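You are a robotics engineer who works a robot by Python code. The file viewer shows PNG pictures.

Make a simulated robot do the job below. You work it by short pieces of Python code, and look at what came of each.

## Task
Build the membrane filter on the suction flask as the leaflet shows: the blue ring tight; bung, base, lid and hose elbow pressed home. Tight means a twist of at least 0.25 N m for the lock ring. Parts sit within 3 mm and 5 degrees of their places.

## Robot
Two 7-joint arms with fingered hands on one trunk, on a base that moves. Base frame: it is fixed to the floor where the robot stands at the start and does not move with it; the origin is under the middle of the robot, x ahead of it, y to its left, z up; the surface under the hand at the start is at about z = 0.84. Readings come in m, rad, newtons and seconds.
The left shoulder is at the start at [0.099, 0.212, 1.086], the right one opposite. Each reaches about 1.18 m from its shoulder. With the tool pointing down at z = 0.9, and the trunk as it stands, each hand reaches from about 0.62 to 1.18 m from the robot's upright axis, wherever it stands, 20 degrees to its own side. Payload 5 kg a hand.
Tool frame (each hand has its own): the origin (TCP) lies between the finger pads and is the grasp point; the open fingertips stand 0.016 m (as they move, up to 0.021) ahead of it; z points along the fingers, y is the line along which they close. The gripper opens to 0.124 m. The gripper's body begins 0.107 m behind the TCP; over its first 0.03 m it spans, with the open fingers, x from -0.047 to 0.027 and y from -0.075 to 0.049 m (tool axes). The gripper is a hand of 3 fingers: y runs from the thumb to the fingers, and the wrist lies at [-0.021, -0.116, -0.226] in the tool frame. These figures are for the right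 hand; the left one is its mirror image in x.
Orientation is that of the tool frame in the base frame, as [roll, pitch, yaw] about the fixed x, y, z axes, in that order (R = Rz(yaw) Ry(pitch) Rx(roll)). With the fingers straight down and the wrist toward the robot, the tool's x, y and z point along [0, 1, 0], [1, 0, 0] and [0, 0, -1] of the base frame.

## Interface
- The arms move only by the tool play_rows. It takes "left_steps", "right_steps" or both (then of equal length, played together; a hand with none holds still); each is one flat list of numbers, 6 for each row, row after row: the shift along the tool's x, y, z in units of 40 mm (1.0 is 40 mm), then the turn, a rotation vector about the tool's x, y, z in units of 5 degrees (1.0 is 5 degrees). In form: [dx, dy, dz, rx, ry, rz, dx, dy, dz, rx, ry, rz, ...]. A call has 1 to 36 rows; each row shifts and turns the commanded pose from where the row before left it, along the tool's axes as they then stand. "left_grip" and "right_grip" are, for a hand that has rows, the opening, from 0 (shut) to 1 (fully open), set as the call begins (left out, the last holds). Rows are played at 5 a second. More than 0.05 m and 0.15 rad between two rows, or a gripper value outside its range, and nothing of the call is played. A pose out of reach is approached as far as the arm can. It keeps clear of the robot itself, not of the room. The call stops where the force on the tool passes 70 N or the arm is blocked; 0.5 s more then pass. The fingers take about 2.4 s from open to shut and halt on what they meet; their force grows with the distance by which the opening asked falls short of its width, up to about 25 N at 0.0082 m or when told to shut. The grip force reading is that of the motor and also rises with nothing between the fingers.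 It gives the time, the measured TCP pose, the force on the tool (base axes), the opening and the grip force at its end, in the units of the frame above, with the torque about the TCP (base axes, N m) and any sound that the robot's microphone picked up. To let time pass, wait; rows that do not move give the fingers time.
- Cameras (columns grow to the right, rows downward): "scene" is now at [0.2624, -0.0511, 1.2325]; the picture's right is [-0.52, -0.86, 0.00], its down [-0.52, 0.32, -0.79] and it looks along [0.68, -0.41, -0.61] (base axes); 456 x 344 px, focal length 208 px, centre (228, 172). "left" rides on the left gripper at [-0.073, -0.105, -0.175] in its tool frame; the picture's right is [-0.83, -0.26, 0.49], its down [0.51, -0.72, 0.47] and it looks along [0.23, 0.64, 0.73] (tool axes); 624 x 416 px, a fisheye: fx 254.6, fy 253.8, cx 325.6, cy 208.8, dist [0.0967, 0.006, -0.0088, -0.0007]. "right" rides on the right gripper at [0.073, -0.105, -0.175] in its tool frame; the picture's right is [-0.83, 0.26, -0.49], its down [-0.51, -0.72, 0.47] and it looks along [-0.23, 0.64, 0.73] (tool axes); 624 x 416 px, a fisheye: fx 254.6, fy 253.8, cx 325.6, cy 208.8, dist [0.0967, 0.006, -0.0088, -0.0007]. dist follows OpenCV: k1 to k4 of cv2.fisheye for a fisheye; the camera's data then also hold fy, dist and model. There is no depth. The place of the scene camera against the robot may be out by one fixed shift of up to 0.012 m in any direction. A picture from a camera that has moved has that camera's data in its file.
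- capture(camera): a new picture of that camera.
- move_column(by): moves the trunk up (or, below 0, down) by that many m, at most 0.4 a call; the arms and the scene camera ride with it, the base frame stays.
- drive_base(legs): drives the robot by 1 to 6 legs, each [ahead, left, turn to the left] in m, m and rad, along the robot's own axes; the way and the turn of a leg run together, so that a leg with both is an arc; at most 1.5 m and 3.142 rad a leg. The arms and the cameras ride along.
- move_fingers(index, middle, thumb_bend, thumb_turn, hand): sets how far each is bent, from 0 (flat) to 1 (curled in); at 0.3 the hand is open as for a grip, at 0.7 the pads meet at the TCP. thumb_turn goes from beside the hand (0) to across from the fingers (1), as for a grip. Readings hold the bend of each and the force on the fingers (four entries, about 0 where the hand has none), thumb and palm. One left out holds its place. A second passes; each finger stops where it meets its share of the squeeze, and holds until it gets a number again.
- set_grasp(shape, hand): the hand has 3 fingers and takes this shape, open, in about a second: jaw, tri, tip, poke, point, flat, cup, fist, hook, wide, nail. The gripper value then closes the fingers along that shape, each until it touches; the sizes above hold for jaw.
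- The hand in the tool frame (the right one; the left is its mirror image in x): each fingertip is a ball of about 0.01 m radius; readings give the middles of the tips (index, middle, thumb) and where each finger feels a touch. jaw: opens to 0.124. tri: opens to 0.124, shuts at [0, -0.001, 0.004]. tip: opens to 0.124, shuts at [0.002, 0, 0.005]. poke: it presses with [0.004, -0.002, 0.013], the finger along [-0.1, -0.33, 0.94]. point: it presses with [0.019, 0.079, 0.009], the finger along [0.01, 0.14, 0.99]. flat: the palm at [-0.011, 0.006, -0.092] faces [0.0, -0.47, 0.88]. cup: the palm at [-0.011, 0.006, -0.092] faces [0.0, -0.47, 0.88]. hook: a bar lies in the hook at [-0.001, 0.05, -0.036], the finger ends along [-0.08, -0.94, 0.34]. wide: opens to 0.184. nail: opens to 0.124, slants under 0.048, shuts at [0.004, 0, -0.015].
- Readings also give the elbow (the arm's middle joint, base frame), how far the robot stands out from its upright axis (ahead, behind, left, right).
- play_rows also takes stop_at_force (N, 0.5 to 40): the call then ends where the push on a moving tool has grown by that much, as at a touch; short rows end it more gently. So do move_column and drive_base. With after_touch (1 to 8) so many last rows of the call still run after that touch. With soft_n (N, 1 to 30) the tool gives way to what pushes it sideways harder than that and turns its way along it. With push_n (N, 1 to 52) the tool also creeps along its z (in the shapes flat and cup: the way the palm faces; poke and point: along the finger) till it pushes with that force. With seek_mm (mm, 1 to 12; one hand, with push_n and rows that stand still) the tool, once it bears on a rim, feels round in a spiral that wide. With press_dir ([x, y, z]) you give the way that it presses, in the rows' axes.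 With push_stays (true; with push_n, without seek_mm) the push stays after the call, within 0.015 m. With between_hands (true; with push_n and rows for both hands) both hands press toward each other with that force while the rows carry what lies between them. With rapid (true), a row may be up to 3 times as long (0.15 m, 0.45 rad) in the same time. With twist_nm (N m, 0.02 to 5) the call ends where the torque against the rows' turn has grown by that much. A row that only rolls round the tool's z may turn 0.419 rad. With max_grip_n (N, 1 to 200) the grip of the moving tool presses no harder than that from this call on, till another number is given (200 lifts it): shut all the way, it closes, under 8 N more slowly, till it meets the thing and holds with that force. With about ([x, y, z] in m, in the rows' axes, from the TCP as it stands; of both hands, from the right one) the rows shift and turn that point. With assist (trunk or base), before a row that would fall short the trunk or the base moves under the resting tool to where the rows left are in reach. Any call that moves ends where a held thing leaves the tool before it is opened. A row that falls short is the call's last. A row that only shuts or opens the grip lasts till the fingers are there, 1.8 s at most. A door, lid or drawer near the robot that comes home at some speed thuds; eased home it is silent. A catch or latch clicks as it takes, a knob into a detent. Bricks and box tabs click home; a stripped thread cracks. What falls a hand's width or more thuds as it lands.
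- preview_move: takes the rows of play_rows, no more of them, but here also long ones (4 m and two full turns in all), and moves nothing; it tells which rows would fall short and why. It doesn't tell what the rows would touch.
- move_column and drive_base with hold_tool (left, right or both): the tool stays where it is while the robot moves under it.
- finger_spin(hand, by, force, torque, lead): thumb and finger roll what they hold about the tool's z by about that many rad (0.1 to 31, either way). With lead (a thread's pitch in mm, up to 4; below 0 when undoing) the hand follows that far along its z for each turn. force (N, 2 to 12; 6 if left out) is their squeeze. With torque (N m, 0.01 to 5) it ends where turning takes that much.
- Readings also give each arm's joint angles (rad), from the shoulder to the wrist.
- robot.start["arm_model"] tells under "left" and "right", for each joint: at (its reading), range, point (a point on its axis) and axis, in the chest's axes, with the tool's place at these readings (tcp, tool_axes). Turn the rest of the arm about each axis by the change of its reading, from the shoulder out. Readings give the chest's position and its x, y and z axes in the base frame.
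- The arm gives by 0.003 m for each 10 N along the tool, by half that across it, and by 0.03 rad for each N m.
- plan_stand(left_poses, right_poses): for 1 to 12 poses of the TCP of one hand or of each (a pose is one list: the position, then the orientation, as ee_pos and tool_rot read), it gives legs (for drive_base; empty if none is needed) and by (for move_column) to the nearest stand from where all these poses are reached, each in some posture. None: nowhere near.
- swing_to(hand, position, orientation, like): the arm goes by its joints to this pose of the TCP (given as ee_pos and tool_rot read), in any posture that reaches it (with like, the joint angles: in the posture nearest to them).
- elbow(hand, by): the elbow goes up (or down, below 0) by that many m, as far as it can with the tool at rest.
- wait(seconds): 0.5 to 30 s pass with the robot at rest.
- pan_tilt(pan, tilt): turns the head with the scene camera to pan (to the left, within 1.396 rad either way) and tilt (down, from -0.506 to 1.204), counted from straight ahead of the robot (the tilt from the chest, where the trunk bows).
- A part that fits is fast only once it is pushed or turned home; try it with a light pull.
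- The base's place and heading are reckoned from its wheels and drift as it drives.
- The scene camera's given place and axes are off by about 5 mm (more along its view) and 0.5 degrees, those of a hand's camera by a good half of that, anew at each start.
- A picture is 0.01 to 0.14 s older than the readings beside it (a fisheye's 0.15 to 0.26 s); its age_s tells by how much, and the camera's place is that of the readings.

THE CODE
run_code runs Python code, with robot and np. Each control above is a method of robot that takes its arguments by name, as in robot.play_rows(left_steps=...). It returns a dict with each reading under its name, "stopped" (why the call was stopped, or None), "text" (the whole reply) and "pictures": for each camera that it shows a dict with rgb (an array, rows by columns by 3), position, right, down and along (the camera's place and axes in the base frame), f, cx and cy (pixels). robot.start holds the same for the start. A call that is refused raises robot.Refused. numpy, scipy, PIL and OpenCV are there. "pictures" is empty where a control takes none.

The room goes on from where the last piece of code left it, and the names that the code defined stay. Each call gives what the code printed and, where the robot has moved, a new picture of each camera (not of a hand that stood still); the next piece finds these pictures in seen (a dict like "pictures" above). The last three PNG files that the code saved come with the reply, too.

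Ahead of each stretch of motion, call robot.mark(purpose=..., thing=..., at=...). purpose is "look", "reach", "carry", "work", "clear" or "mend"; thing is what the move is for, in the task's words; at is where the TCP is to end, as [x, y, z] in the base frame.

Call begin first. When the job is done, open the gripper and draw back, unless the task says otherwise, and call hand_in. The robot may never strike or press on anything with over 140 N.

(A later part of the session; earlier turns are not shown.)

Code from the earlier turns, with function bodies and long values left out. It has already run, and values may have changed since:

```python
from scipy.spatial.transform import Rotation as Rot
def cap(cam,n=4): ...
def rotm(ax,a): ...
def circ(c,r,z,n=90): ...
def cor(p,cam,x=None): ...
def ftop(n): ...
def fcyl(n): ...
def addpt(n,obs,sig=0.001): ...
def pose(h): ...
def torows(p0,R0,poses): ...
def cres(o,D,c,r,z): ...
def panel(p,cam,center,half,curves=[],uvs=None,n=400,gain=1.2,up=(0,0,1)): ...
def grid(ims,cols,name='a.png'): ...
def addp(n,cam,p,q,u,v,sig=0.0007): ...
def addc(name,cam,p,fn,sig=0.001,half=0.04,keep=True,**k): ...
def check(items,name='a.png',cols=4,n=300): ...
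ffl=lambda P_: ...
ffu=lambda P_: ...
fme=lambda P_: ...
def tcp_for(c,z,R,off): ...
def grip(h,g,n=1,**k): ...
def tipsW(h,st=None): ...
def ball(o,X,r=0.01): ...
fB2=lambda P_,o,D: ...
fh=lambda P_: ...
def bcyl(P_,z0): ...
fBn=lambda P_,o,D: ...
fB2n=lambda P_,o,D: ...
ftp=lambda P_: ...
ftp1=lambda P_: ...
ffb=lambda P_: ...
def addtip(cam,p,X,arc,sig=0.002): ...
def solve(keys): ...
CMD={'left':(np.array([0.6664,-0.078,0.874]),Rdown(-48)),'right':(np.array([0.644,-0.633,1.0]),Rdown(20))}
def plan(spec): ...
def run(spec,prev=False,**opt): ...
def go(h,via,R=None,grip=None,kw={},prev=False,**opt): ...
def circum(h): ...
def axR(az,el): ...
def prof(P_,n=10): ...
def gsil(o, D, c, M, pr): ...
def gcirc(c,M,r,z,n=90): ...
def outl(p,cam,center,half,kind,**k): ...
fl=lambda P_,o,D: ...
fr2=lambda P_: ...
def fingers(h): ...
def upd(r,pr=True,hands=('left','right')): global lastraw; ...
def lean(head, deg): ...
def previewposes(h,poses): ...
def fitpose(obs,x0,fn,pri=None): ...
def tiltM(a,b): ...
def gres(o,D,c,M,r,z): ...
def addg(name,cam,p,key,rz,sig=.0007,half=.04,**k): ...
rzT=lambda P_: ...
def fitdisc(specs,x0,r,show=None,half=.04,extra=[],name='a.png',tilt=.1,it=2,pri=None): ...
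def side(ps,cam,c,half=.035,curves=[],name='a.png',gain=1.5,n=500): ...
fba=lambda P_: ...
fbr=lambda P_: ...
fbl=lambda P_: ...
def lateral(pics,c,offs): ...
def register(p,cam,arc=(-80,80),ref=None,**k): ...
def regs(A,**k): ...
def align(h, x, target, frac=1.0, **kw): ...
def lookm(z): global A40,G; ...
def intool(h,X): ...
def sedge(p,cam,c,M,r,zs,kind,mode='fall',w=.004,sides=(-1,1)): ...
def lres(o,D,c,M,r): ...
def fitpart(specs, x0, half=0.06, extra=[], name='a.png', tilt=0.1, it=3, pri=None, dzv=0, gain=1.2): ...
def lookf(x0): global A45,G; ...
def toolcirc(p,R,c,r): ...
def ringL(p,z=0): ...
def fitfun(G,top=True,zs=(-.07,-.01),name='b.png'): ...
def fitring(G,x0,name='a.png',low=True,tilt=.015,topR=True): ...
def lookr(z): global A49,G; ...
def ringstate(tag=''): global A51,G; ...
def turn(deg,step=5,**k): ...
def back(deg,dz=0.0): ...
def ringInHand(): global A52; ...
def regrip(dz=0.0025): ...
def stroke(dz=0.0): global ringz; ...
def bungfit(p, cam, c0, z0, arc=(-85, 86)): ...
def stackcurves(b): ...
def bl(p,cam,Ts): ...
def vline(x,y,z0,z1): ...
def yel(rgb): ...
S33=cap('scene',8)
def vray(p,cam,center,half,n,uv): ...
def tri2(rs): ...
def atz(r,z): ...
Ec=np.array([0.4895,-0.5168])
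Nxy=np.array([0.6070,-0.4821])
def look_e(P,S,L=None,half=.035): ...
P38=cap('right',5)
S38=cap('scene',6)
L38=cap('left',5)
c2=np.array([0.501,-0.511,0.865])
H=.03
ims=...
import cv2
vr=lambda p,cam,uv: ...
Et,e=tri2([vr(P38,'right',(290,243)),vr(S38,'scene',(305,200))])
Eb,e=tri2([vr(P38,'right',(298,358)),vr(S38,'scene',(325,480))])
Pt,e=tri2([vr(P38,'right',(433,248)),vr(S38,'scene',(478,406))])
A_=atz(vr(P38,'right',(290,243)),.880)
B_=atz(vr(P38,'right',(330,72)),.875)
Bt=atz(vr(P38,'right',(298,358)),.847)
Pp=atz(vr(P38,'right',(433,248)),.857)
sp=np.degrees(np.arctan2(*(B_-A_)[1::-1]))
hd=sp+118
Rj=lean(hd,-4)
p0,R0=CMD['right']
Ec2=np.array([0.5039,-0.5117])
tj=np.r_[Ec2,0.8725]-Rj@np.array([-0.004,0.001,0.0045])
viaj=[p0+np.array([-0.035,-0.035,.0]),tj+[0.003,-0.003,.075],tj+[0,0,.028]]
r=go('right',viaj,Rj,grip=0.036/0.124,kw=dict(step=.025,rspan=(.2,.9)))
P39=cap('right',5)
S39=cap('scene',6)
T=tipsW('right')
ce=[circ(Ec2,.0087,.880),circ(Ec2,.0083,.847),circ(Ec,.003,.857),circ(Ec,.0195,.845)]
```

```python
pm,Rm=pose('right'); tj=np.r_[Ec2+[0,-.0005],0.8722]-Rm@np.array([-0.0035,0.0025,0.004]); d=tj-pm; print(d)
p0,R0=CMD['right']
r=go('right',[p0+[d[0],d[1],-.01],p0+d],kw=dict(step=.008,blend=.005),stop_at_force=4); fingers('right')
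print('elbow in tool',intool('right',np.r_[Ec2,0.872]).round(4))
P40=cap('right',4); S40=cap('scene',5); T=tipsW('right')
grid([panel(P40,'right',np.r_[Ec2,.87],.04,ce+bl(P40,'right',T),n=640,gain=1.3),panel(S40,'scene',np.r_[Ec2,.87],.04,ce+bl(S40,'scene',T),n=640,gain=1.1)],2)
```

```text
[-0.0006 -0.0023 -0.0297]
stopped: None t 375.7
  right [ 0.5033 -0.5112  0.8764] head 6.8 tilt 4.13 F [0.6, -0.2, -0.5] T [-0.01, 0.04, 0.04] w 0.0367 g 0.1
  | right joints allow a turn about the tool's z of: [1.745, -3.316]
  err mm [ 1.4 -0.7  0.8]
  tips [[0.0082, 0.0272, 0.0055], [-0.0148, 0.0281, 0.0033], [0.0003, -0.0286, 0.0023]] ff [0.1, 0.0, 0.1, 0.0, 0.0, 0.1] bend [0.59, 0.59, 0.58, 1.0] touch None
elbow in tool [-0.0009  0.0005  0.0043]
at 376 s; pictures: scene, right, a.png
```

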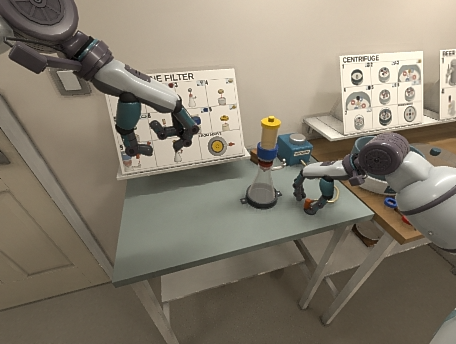

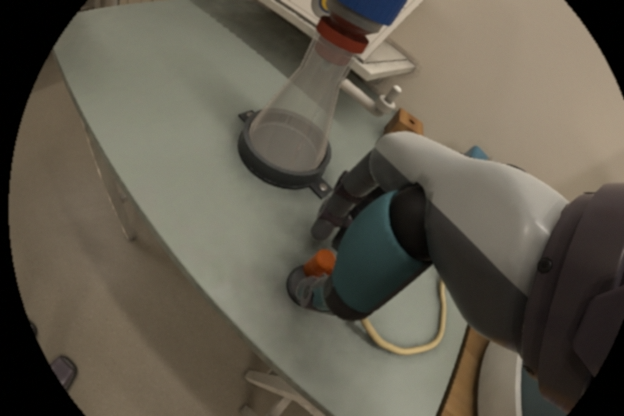

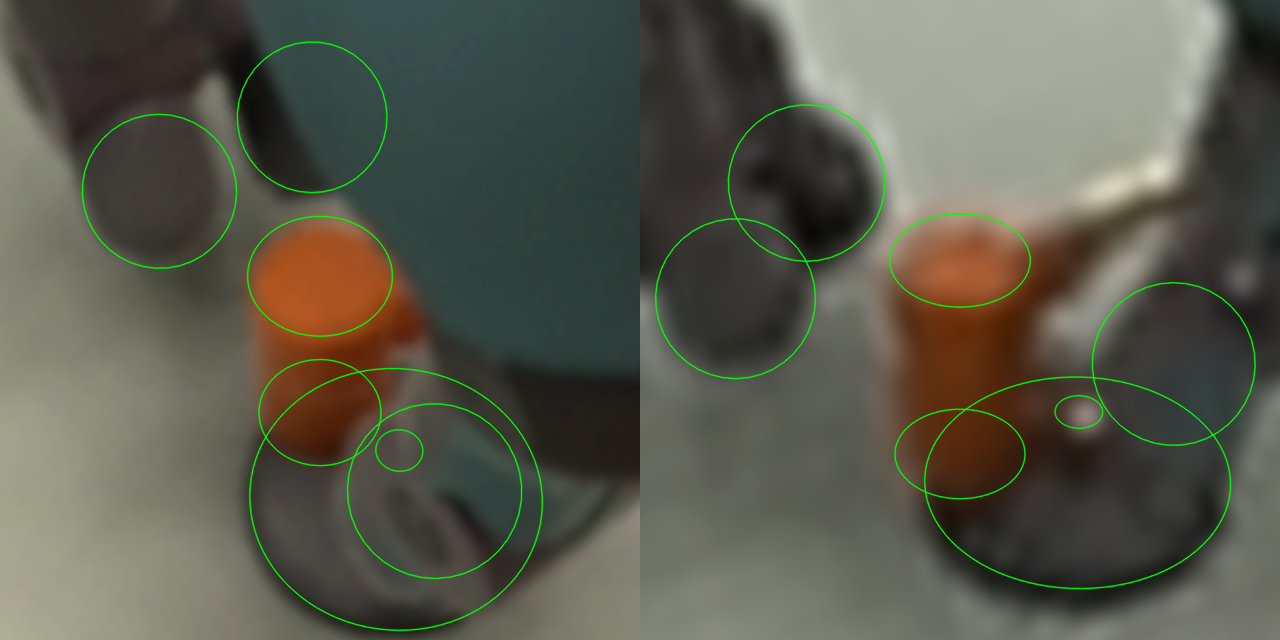

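```python
p0,R0=CMD['right']; d=np.array([0.002,-0.0018,0.0003])
r=upd(robot.play_rows(right_steps=list(d/.04)+[0,0,0]+[0]*30,right_grip=0.002/0.124,max_grip_n=13),hands=('right',)); CMD['right']=(p0+R0@d,R0); fingers('right'); print(r.get('heard'))
P41=cap('right',3); S41=cap('scene',4); T=tipsW('right'); pg,Rg=pose('right')
grid([panel(P41,'right',np.r_[Ec2,.87],.04,ce+bl(P41,'right',T),n=640,gain=1.3),panel(S41,'scene',np.r_[Ec2,.87],.04,ce+bl(S41,'scene',T),n=640,gain=1.1),panel(P41,'right',np.r_[Ec2,.87],.04,[],n=640,gain=1.5),panel(cap('left',3),'left',np.r_[Ec2,.87],.04,[],n=640,gain=1.2)],2)
```

```text
stopped: None t 377.4
  right [ 0.4992 -0.5095  0.8755] head 6.8 tilt 4.13 F [0.1, 0.1, -0.4] T [0.01, 0.0, 0.03] w 0.0091 g 9.0
  | right joints allow a turn about the tool's z of: [1.745, -3.491]
  tips [[0.0092, 0.0115, 0.0047], [-0.0157, 0.0151, 0.0051], [0.0009, -0.0148, 0.0031]] ff [3.2, 2.3, 0.0, 0.0, 5.4, 0.0] bend [0.69, 0.67, 0.67, 1.0] touch [[0.0032, 0.0053, 0.0036], [-0.0102, 0.0091, 0.0047], [-0.0021, -0.0061, 0.0033]]
None
at 377 s; pictures: scene, right, a.png
```

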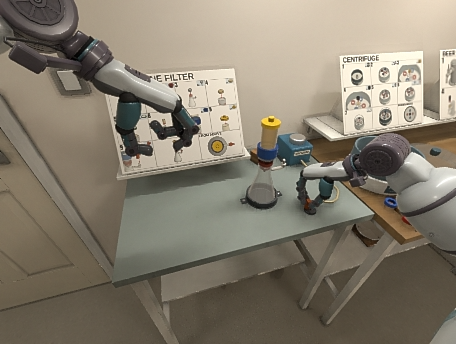

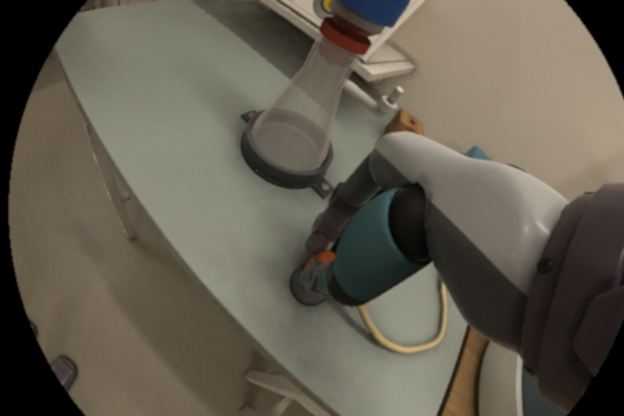

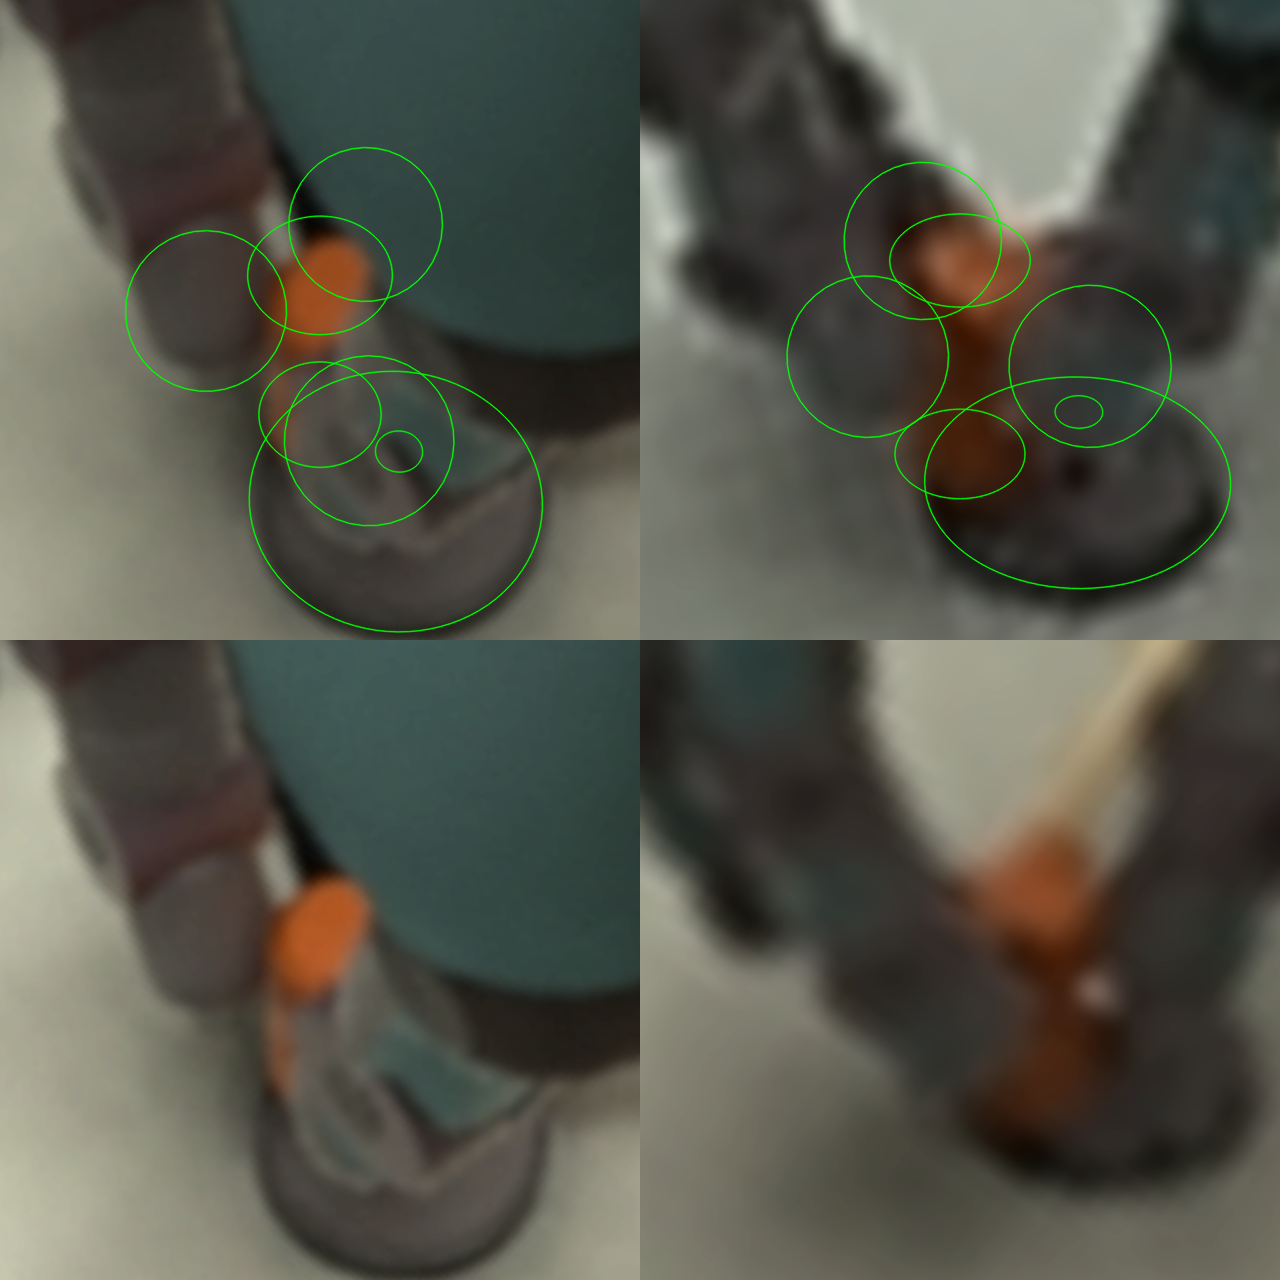

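```python
robot.mark(purpose='carry',thing='hose elbow',at=[0.608,-0.483,1.0])
p0,R0=CMD['right']; dz=R0.T@np.array([0,0,.006])/.04
r=upd(robot.play_rows(right_steps=[0]*12+(list(dz)+[0,0,0])*6,right_grip=0.0,max_grip_n=13,stop_at_force=8),hands=('right',)); CMD['right']=(p0+[0,0,.036],R0); fingers('right'); print(r.get('heard'))
P42=cap('right',2); S42=cap('scene',3); L42=cap('left',2)
def ecurves(cin,ax=np.array([0,0,1.])):
    p1,R1=pose('right'); c=p1+R1@cin; M=tiltM(ax[0],ax[1]); return c,[gcirc(c,M,.0087,.008),gcirc(c,M,.0083,-.025)]
cin=np.array([-0.0045,0.0025,0.004]); c,cc=ecurves(cin); print(c)
grid([panel(P42,'right',c-[0,0,.008],.035,cc,n=640,gain=1.4),panel(S42,'scene',c-[0,0,.008],.035,cc,n=640,gain=1.1),panel(L42,'left',c-[0,0,.008],.035,cc,n=640,gain=1.2)],2)
```

```text
stopped: None t 379.7
  right [ 0.4988 -0.5078  0.9103] head 6.8 tilt 4.13 F [-0.5, 0.2, -0.4] T [-0.01, -0.03, 0.04] w 0.0092 g 9.6
  | right joints allow a turn about the tool's z of: [1.571, -3.491]
  tips [[0.0089, 0.0112, 0.0039], [-0.0164, 0.0141, 0.0054], [0.0001, -0.0143, 0.0033]] ff [3.9, 3.8, 0.0, 0.0, 7.1, 0.0] bend [0.7, 0.67, 0.67, 1.0] touch [[0.0037, 0.0071, 0.0041], [-0.0107, 0.0093, 0.0052], [-0.0018, -0.007, 0.0042]]
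None
[ 0.5018 -0.5117  0.906 ]
at 380 s; pictures: scene, right, a.png
```

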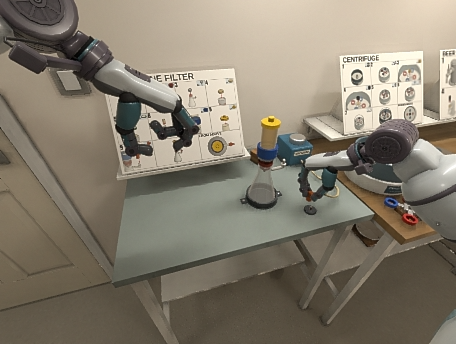

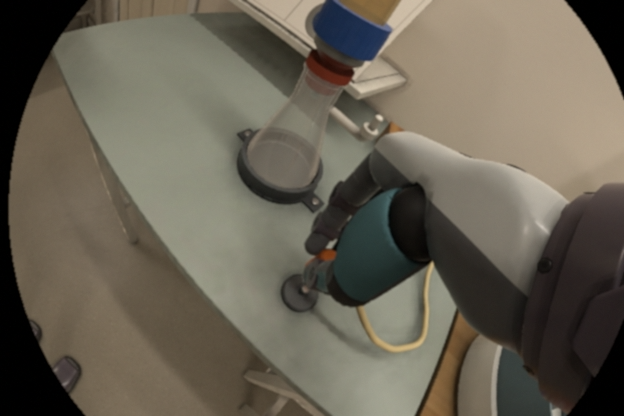

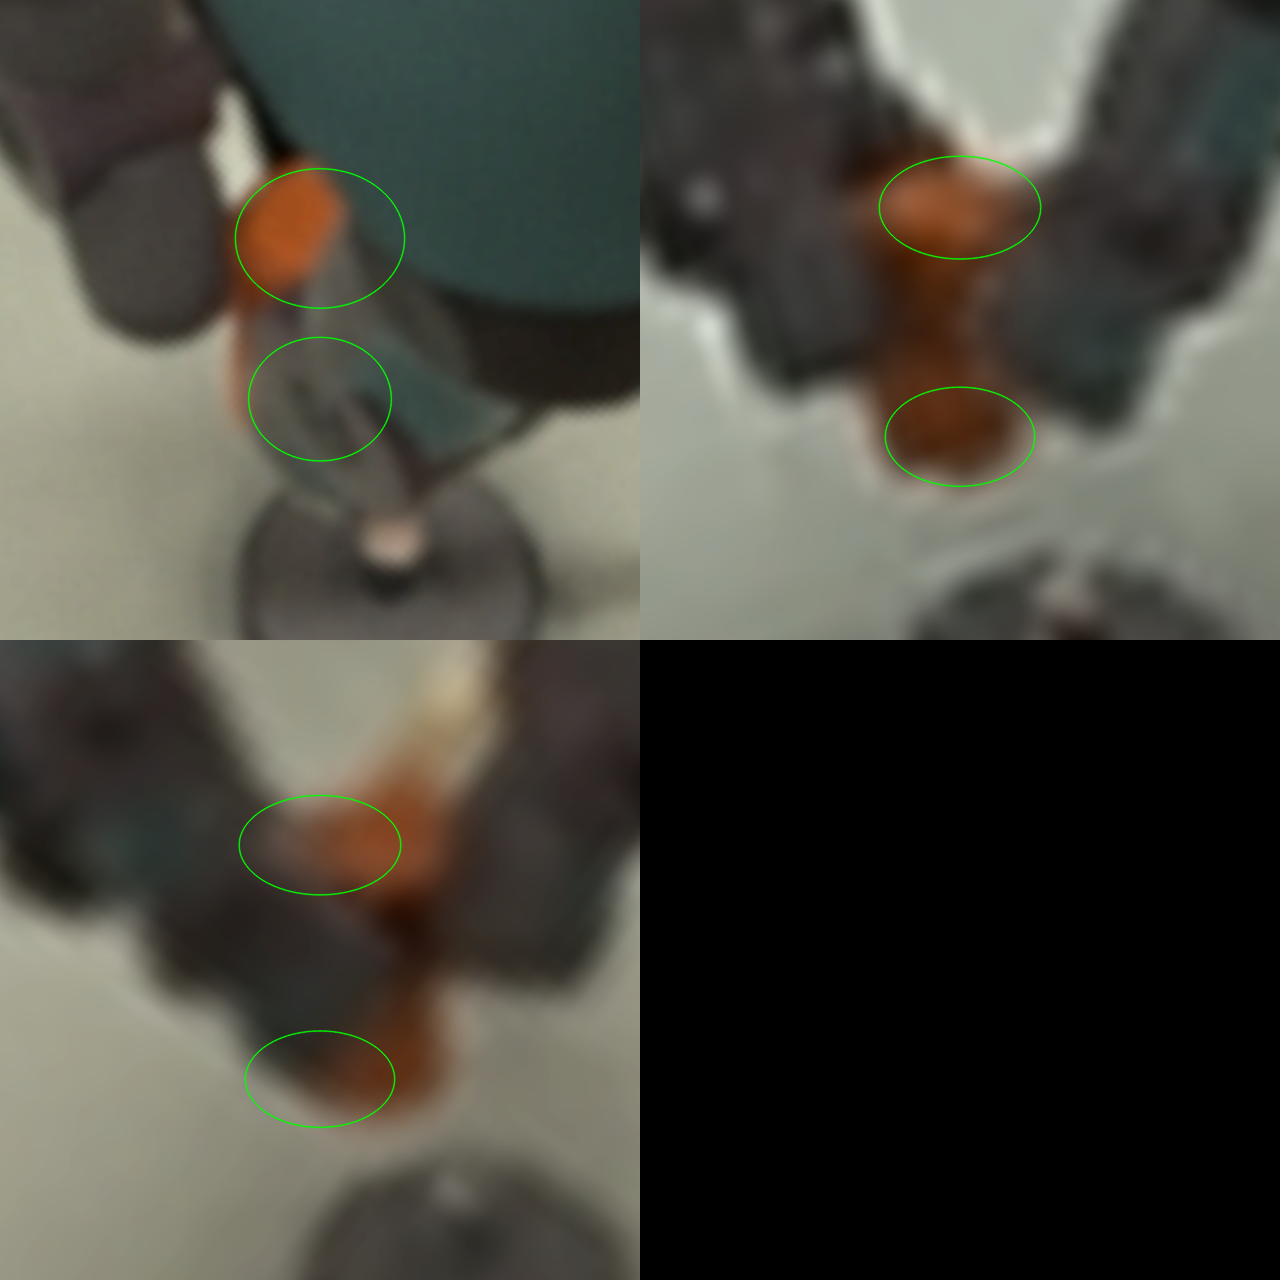

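```python
p1,R1=pose('right'); up_t=R1.T@np.array([0,0,1.]); Ein=cin-0.025*up_t; print(Ein)
p0,R0=CMD['right']; Rn=rotm([0,0,1],np.radians(8))@R0
th=np.r_[Nxy,0.9945]-Rn@Ein; print(th)
via=[np.array([0.525,-0.512,1.035]),th+np.array([-0.004,-0.010,.012]),th]
r=go('right',via,Rn,kw=dict(step=.02)); fingers('right'); print(r.get('heard'))
P43=cap('right',2); S43=cap('scene',3); L43=cap('left',2)
def look_e(P,S,L,half=.035,name='a.png'):
    p1,R1=pose('right'); eb=p1+R1@Ein; print('elbow bottom',eb.round(4))
    cc=[circ(eb[:2],.0087,eb[2]+.033),circ(eb[:2],.0085,eb[2]),circ(Nxy,.0043,.987),circ(Nxy,.008,.972)]
    c=np.r_[Nxy,.995]
    grid([panel(P,'right',c,half,cc,n=480,gain=1.4),panel(S,'scene',c,half,cc,n=480,gain=1.3),panel(L,'left',c,half,cc,n=480,gain=1.3),panel(P,'right',c,half,[],n=480,gain=1.4),panel(S,'scene',c,half,[],n=480,gain=1.3),panel(L,'left',c,half,[],n=480,gain=1.3)],3,name)
look_e(P43,S43,L43)
```

```text
[-0.0063  0.0025  0.0289]
[ 0.6035 -0.4786  1.0238]
stopped: None t 382.8
  right [ 0.605  -0.4799  1.0246] head 14.7 tilt 4.30 F [-0.9, -0.4, -1.0] T [0.04, 0.0, -0.02] w 0.007 g 9.3
  | right joints allow a turn about the tool's z of: [3.142, -3.142]
  err mm [ 1.5 -1.3  0.8]
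  tips [[0.0088, 0.0101, 0.0041], [-0.0148, 0.0149, 0.0051], [0.0009, -0.0147, 0.0044]] ff [4.1, 6.8, 0.0, 0.0, 8.1, 0.0] bend [0.7, 0.67, 0.68, 1.0] touch [[0.0014, 0.0064, 0.0053], [-0.0121, 0.0084, 0.0037], [-0.0016, -0.0063, 0.004]]
None
elbow bottom [ 0.6084 -0.4833  0.9953]
at 387 s; pictures: scene, right, a.png
```

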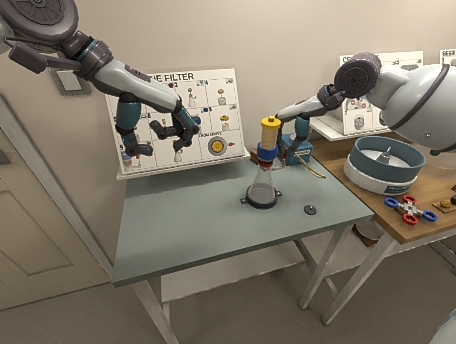

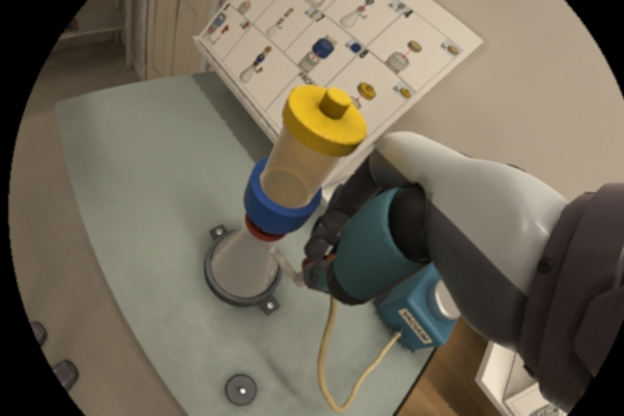

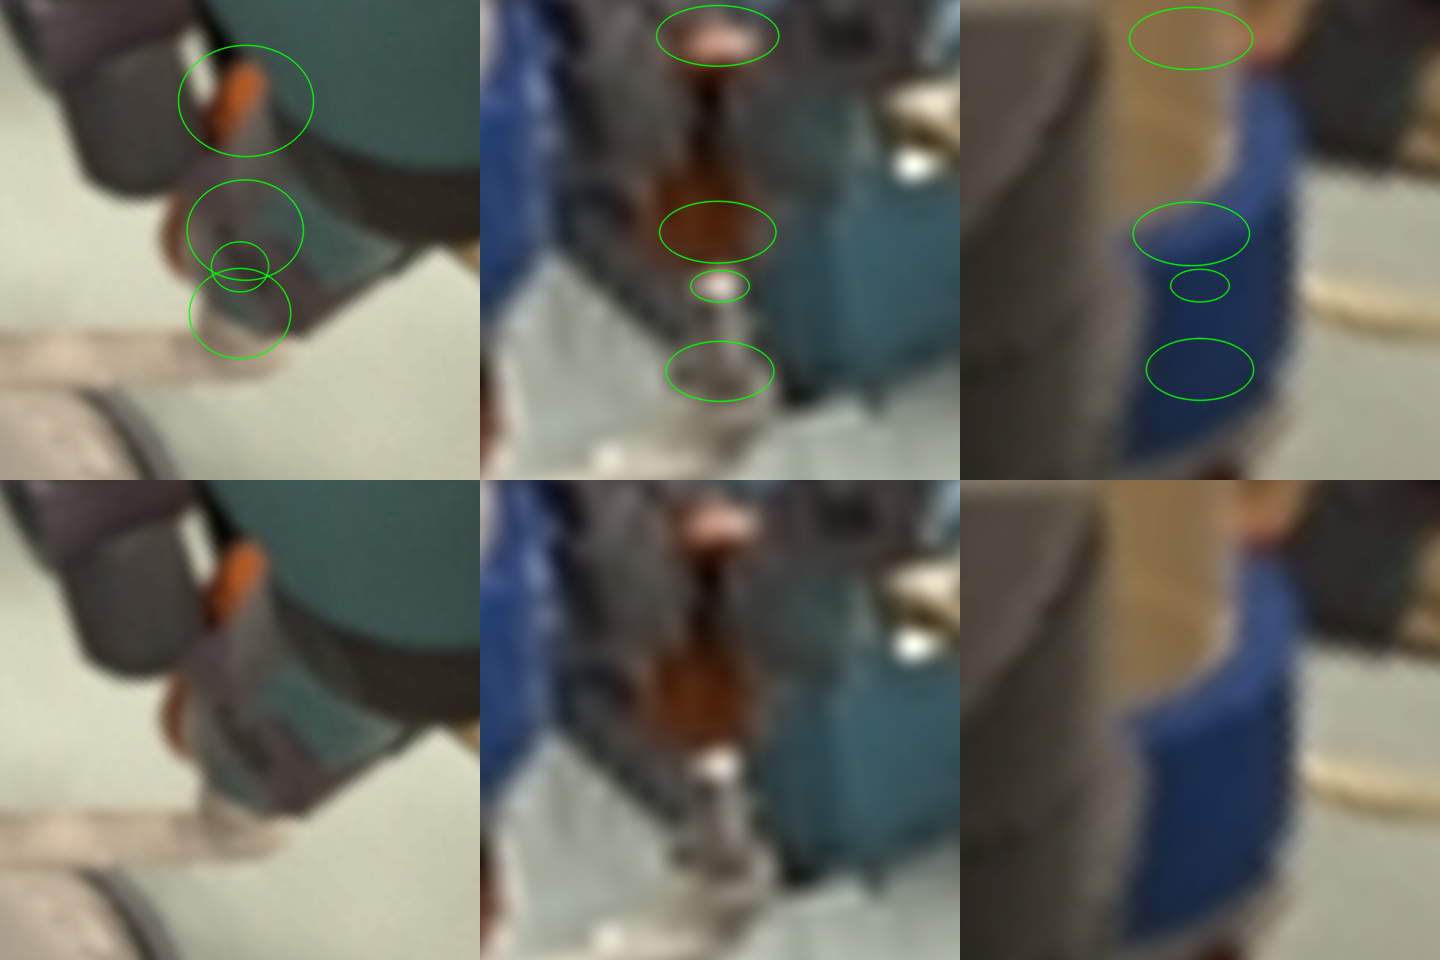

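```python
def mouth(P):
    im=panel(P,'right',np.r_[Nxy,.995],.035,[],n=480,gain=1.0).astype(float).mean(2)
    pr=im[225:250,120:215].mean(0); return 120+np.argmin(np.gradient(pr))
e0=mouth(P43); e1=mouth(seen['right']); print('mouth left edge px',e0,e1)
av=np.array([np.cos(np.radians(-107)),np.sin(np.radians(-107)),0]); bv=np.array([np.cos(np.radians(-17)),np.sin(np.radians(-17)),0])
da=0.0041+float(np.clip((e0-e1)/6860,-.002,.003)); print('da',da)
p0,R0=CMD['right']; d=av*da+bv*0.0009
r=go('right',[p0+d+[0,0,-.004],p0+d+[0,0,-.0125]],kw=dict(n=8,ease=False,blend=.001),stop_at_force=2.5); fingers('right'); print(r.get('heard'))
P44=cap('right',1); S44=cap('scene',1)
look_e(P44,S44,L43)
```

```text
mouth left edge px 161 151
da 0.005557725947521866
stopped: None t 392.3
  right [ 0.6029 -0.4838  1.0118] head 14.7 tilt 4.24 F [-0.5, 0.0, 0.3] T [0.02, 0.02, -0.04] w 0.008 g 8.3
  | right joints allow a turn about the tool's z of: [3.142, -3.142]
  err mm [0.2 0.4 0.5]
  tips [[0.0084, 0.0057, 0.0027], [-0.0155, 0.0144, 0.0048], [-0.0001, -0.0131, 0.0041]] ff [0.8, 9.9, 0.0, 0.0, 10.3, 0.0] bend [0.71, 0.66, 0.68, 1.0] touch [[0.0018, 0.0038, 0.0096], [-0.0132, 0.0086, 0.004], [-0.0042, -0.0058, 0.0041]]
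None
elbow bottom [ 0.6064 -0.4872  0.9825]
at 394 s; pictures: scene, right, a.png
```

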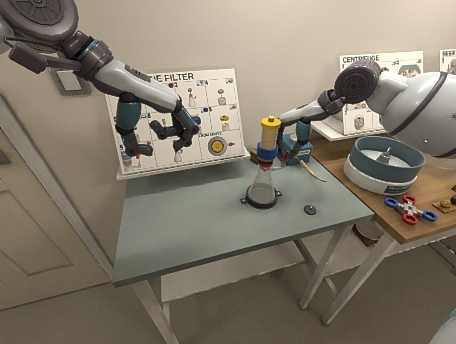

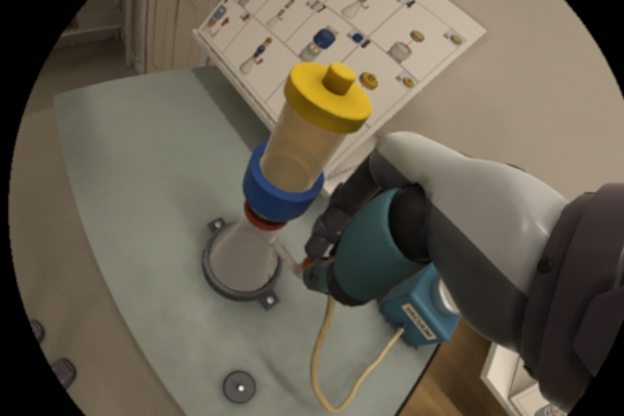

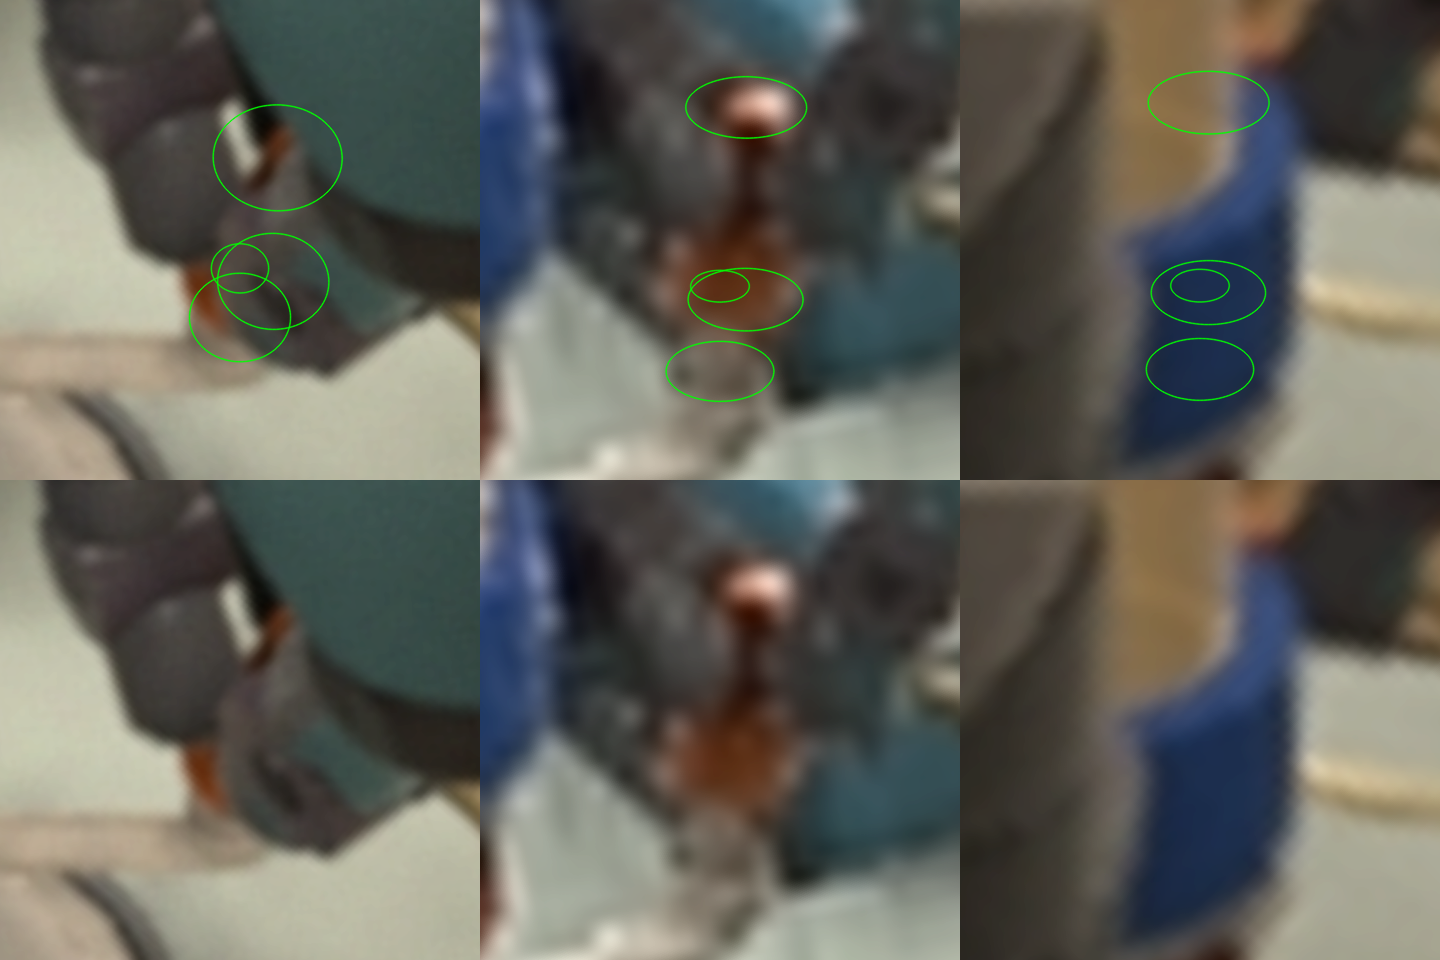

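```python
p0,R0=CMD['right']; d=-av*0.0075
r=go('right',[p0+[0,0,-.0015],p0+d+[0,0,-.0055],p0+d+[0,0,-.0125]],kw=dict(n=9,ease=False,blend=.001),stop_at_force=6); fingers('right'); print(r.get('heard'))
P45=cap('right',1); S45=cap('scene',2)
look_e(P45,S45,L43)
```

```text
stopped: stopped in row 6 (right hand): the force on the tool changed by as much as was asked; the commanded pose now lies on the row's line, as far along as the tool got t 396.0
  right [ 0.6035 -0.4797  1.0099] head 14.8 tilt 4.18 F [0.6, -1.3, 0.2] T [0.02, -0.01, 0.01] w 0.0076 g 13.3
  | right joints allow a turn about the tool's z of: [3.142, -3.142] | stopped in row 6 (right hand): the force on the tool changed by as much as was asked; the commanded pose now lies on the row's line, as far along as the tool got
  (cmd resynced)
  tips [[0.0079, 0.0054, 0.0021], [-0.0162, 0.0138, 0.0049], [0.0008, -0.0104, 0.0015]] ff [0.1, 7.5, 0.0, 0.1, 8.5, 0.0] bend [0.72, 0.67, 0.68, 1.0] touch [None, [-0.0142, 0.007, 0.004], [-0.0035, -0.0064, 0.0037]]
None
elbow bottom [ 0.607  -0.4831  0.9806]
at 396 s; pictures: scene, right, a.png
```

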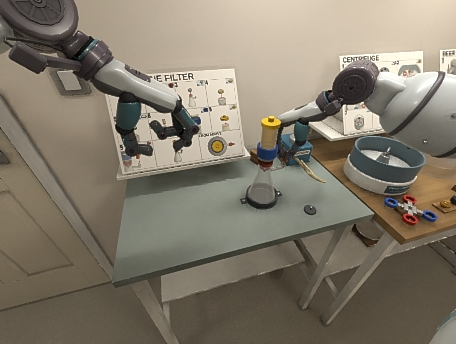

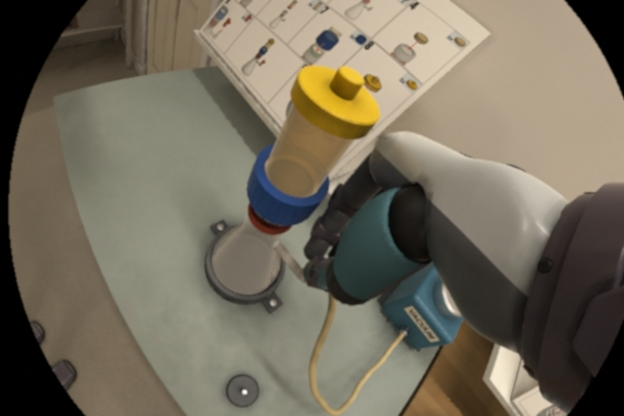

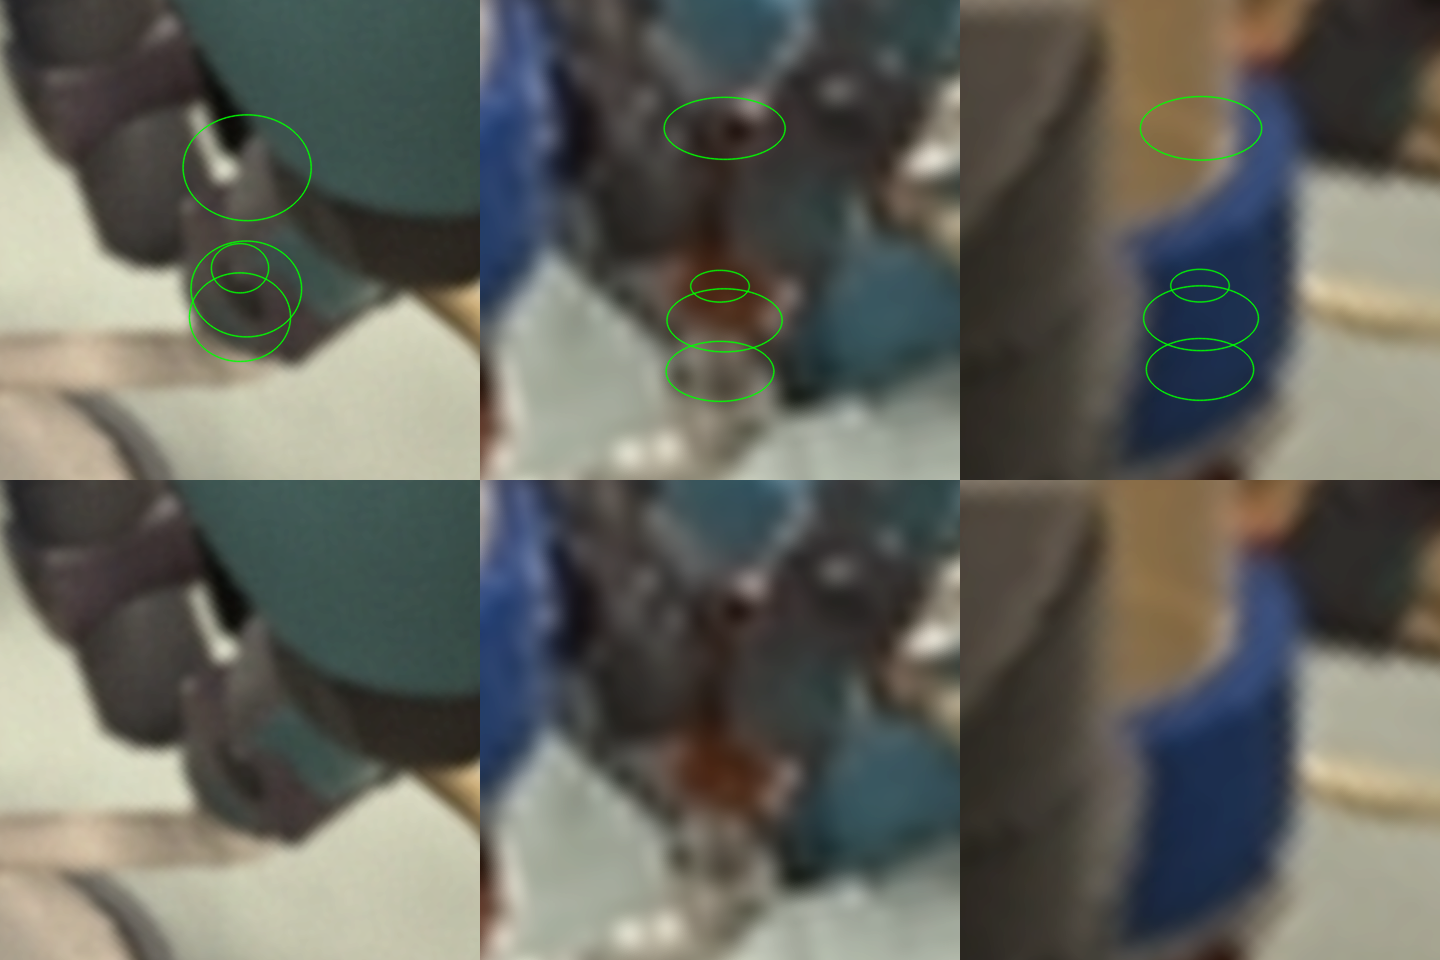

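```python
P46=cap('right',3); S46=cap('scene',6)
c=np.r_[Nxy,.992]
p1,R1=pose('right'); T=tipsW('right')
cn=[circ(Nxy,.0043,.987),circ(Nxy,.008,.972)]
grid([panel(S33,'scene',c,.03,cn,n=460,gain=1.2),panel(S44,'scene',c,.03,cn,n=460,gain=1.6),panel(S46,'scene',c,.03,cn,n=460,gain=1.8),panel(S46,'scene',c,.03,[],n=460,gain=1.8),panel(P46,'right',c,.06,cn,n=460,gain=1.5),panel(P46,'right',c+[0,-.03,0],.14,[],n=460,gain=1.3)],3)
print(T.round(4))
```

```text
[[ 0.6067 -0.4706  1.0084]
 [ 0.6209 -0.4915  1.0038]
 [ 0.5932 -0.4815  1.0085]]
at 396 s; pictures: a.png
```

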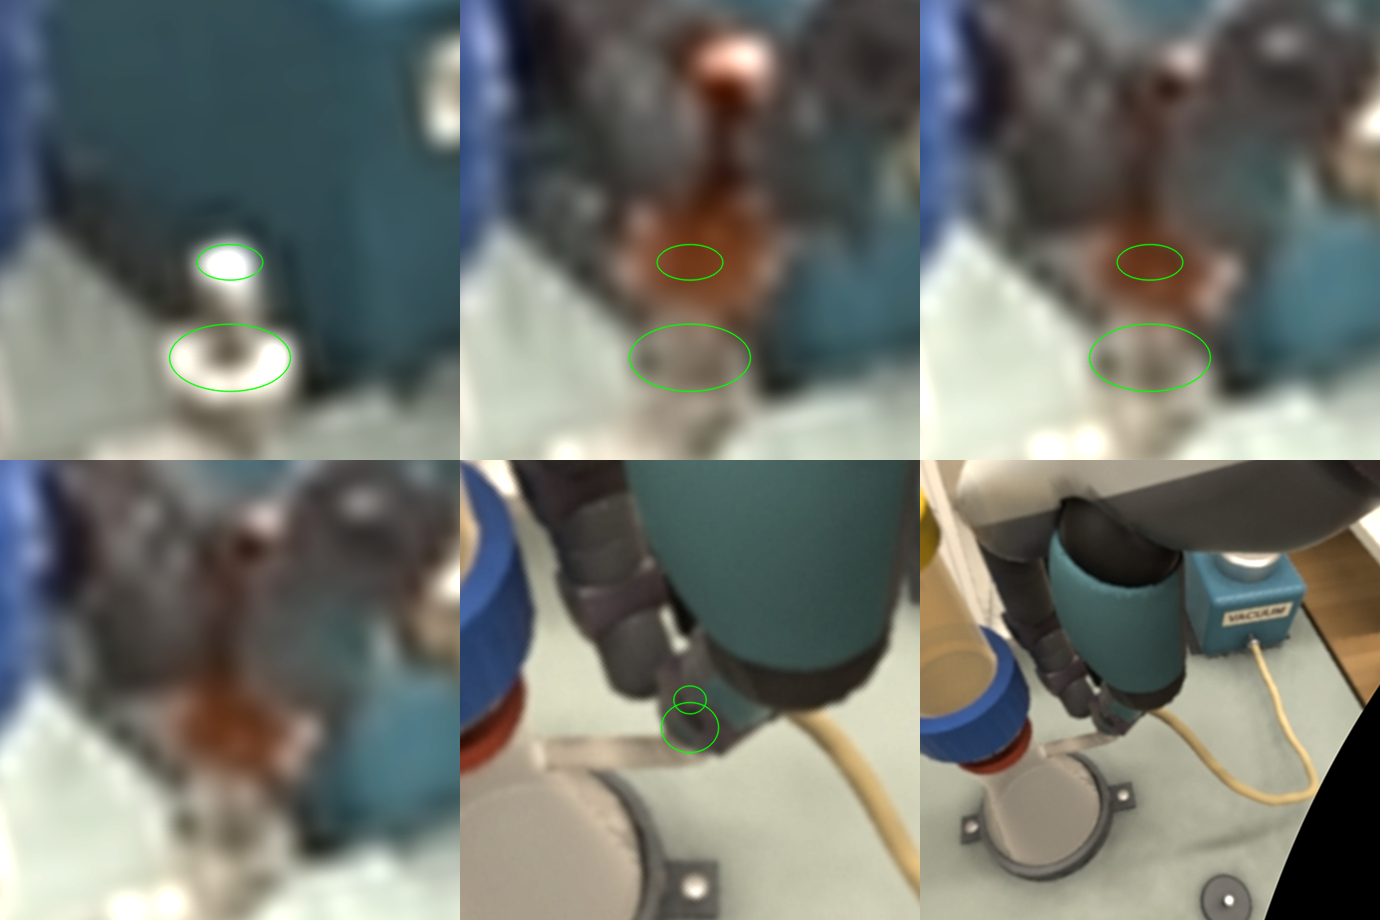

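```python
p0,R0=CMD['right']; d=-av*0.0046
rows=(list(R0.T@(d/3)/.04)+[0,0,0])*3+[0]*6+(list(R0.T@np.array([0,0,-.0015])/.04)+[0,0,0])*8
r=upd(robot.play_rows(right_steps=rows,stop_at_force=5),hands=('right',)); CMD['right']=pose('right'); fingers('right'); print(r.get('heard'))
P47=cap('right',1); S47=cap('scene',3)
grid([panel(S46,'scene',c,.03,cn,n=460,gain=1.8),panel(S47,'scene',c,.03,cn,n=460,gain=1.8),panel(S47,'scene',c,.03,[],n=460,gain=1.8),panel(P46,'right',c,.06,cn,n=460,gain=1.5),panel(P47,'right',c,.06,cn,n=460,gain=1.5)],3)
```

```text
stopped: stopped in row 5 (right hand): the held thing left the tool; the commanded pose is now the measured one t 397.8
  right [ 0.6056 -0.4731  1.01  ] head 14.8 tilt 4.18 F [0.0, -0.2, -0.6] T [-0.04, 0.0, 0.01] w 0.0 g 6.3
  | right joints allow a turn about the tool's z of: [3.142, -3.142] | stopped in row 5 (right hand): the held thing left the tool; the commanded pose is now the measured one
  tips [[0.0074, 0.0065, 0.006], [-0.0161, 0.008, 0.0049], [-0.0005, -0.0086, 0.0037]] ff [0.0, 0.2, 0.0, 0.1, 0.0, 0.0] bend [0.69, 0.7, 0.7, 1.0] touch None
None
at 398 s; pictures: scene, right, a.png
```

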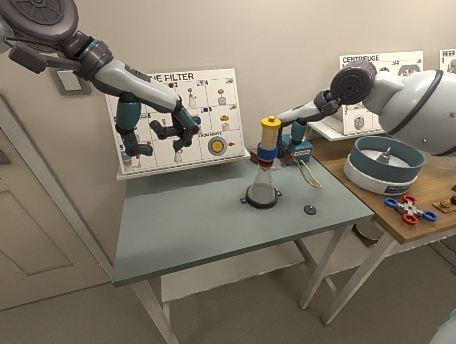

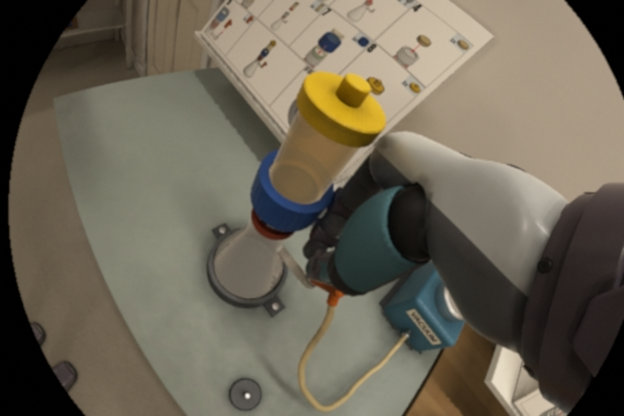

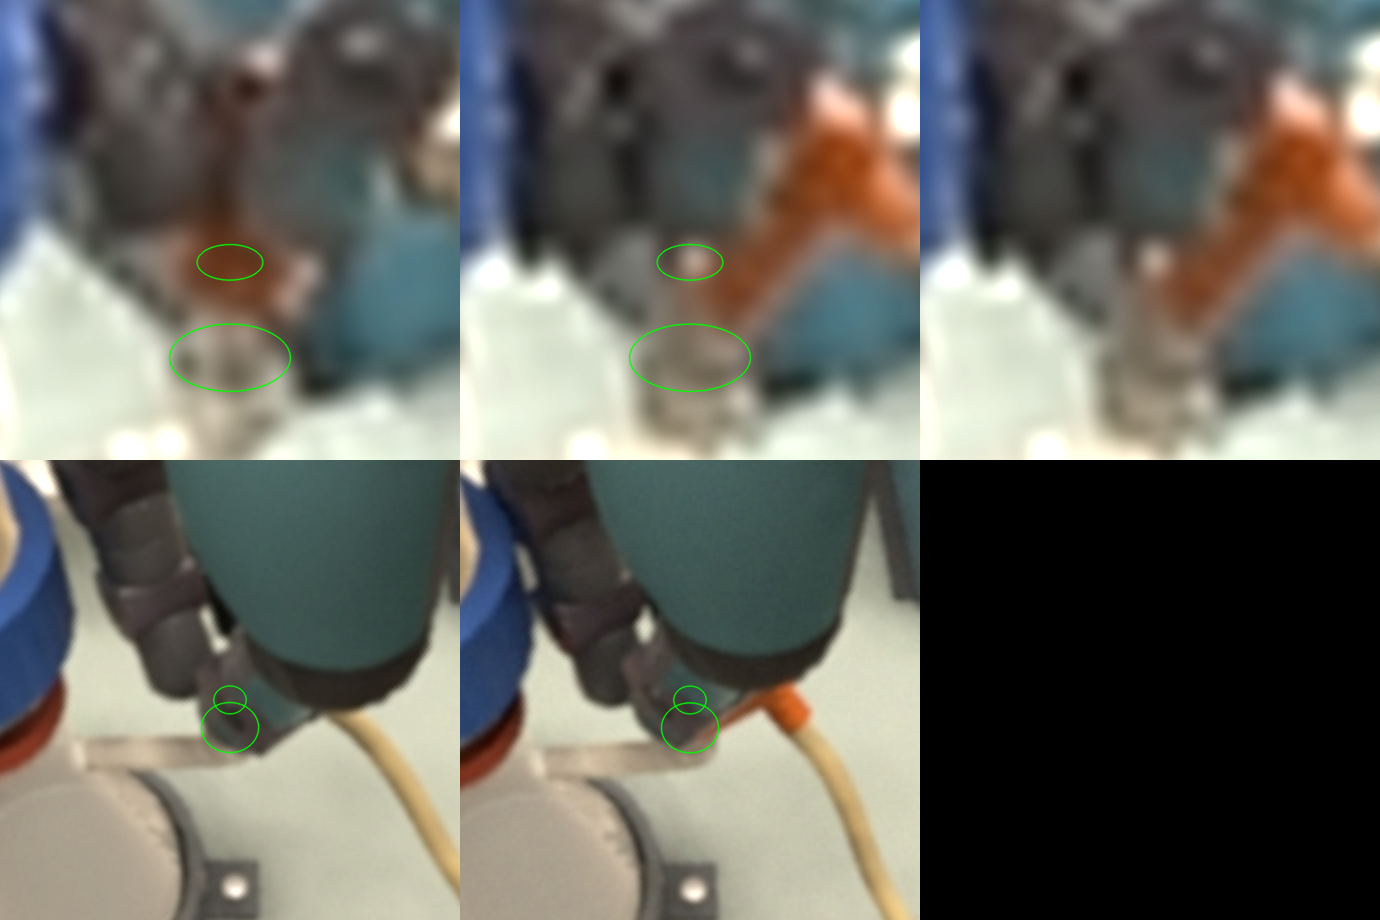

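```python
P48=cap('right',6); S48=cap('scene',10); L48=cap('left',6)
c3=np.array([0.603,-0.497,0.992]); T=tipsW('right'); print(T.round(4))
ims=[panel(S48,'scene',c3,.04,cn+bl(S48,'scene',T),n=660,gain=1.5),panel(P48,'right',c3,.04,cn+bl(P48,'right',T),n=660,gain=1.4),panel(L48,'left',c3,.04,cn,n=660,gain=1.4),panel(S48,'scene',c3+[0,-.06,-.03],.16,[],n=660,gain=1.3)]
grid(ims,2)
for p,cam in ((P48,'right'),(S48,'scene'),(L48,'left')):
    o=cor(p,cam)['position']; d=c3-o; print(cam,o.round(3),'az',np.degrees(np.arctan2(d[1],d[0])).round(1),'el',np.degrees(np.arcsin(-d[2]/np.linalg.norm(d))).round(1),'dist',np.linalg.norm(d).round(3))
```

```text
[[ 0.6099 -0.4639  1.0045]
 [ 0.6173 -0.4862  1.0039]
 [ 0.5973 -0.4755  1.0063]]
right [ 0.492 -0.446  1.188] az -24.7 el 58.0 dist 0.231
scene [ 0.231 -0.049  1.356] az -50.3 el 32.0 dist 0.687
left [ 0.547 -0.011  1.306] az -83.4 el 32.7 dist 0.582
at 398 s; pictures: a.png
```

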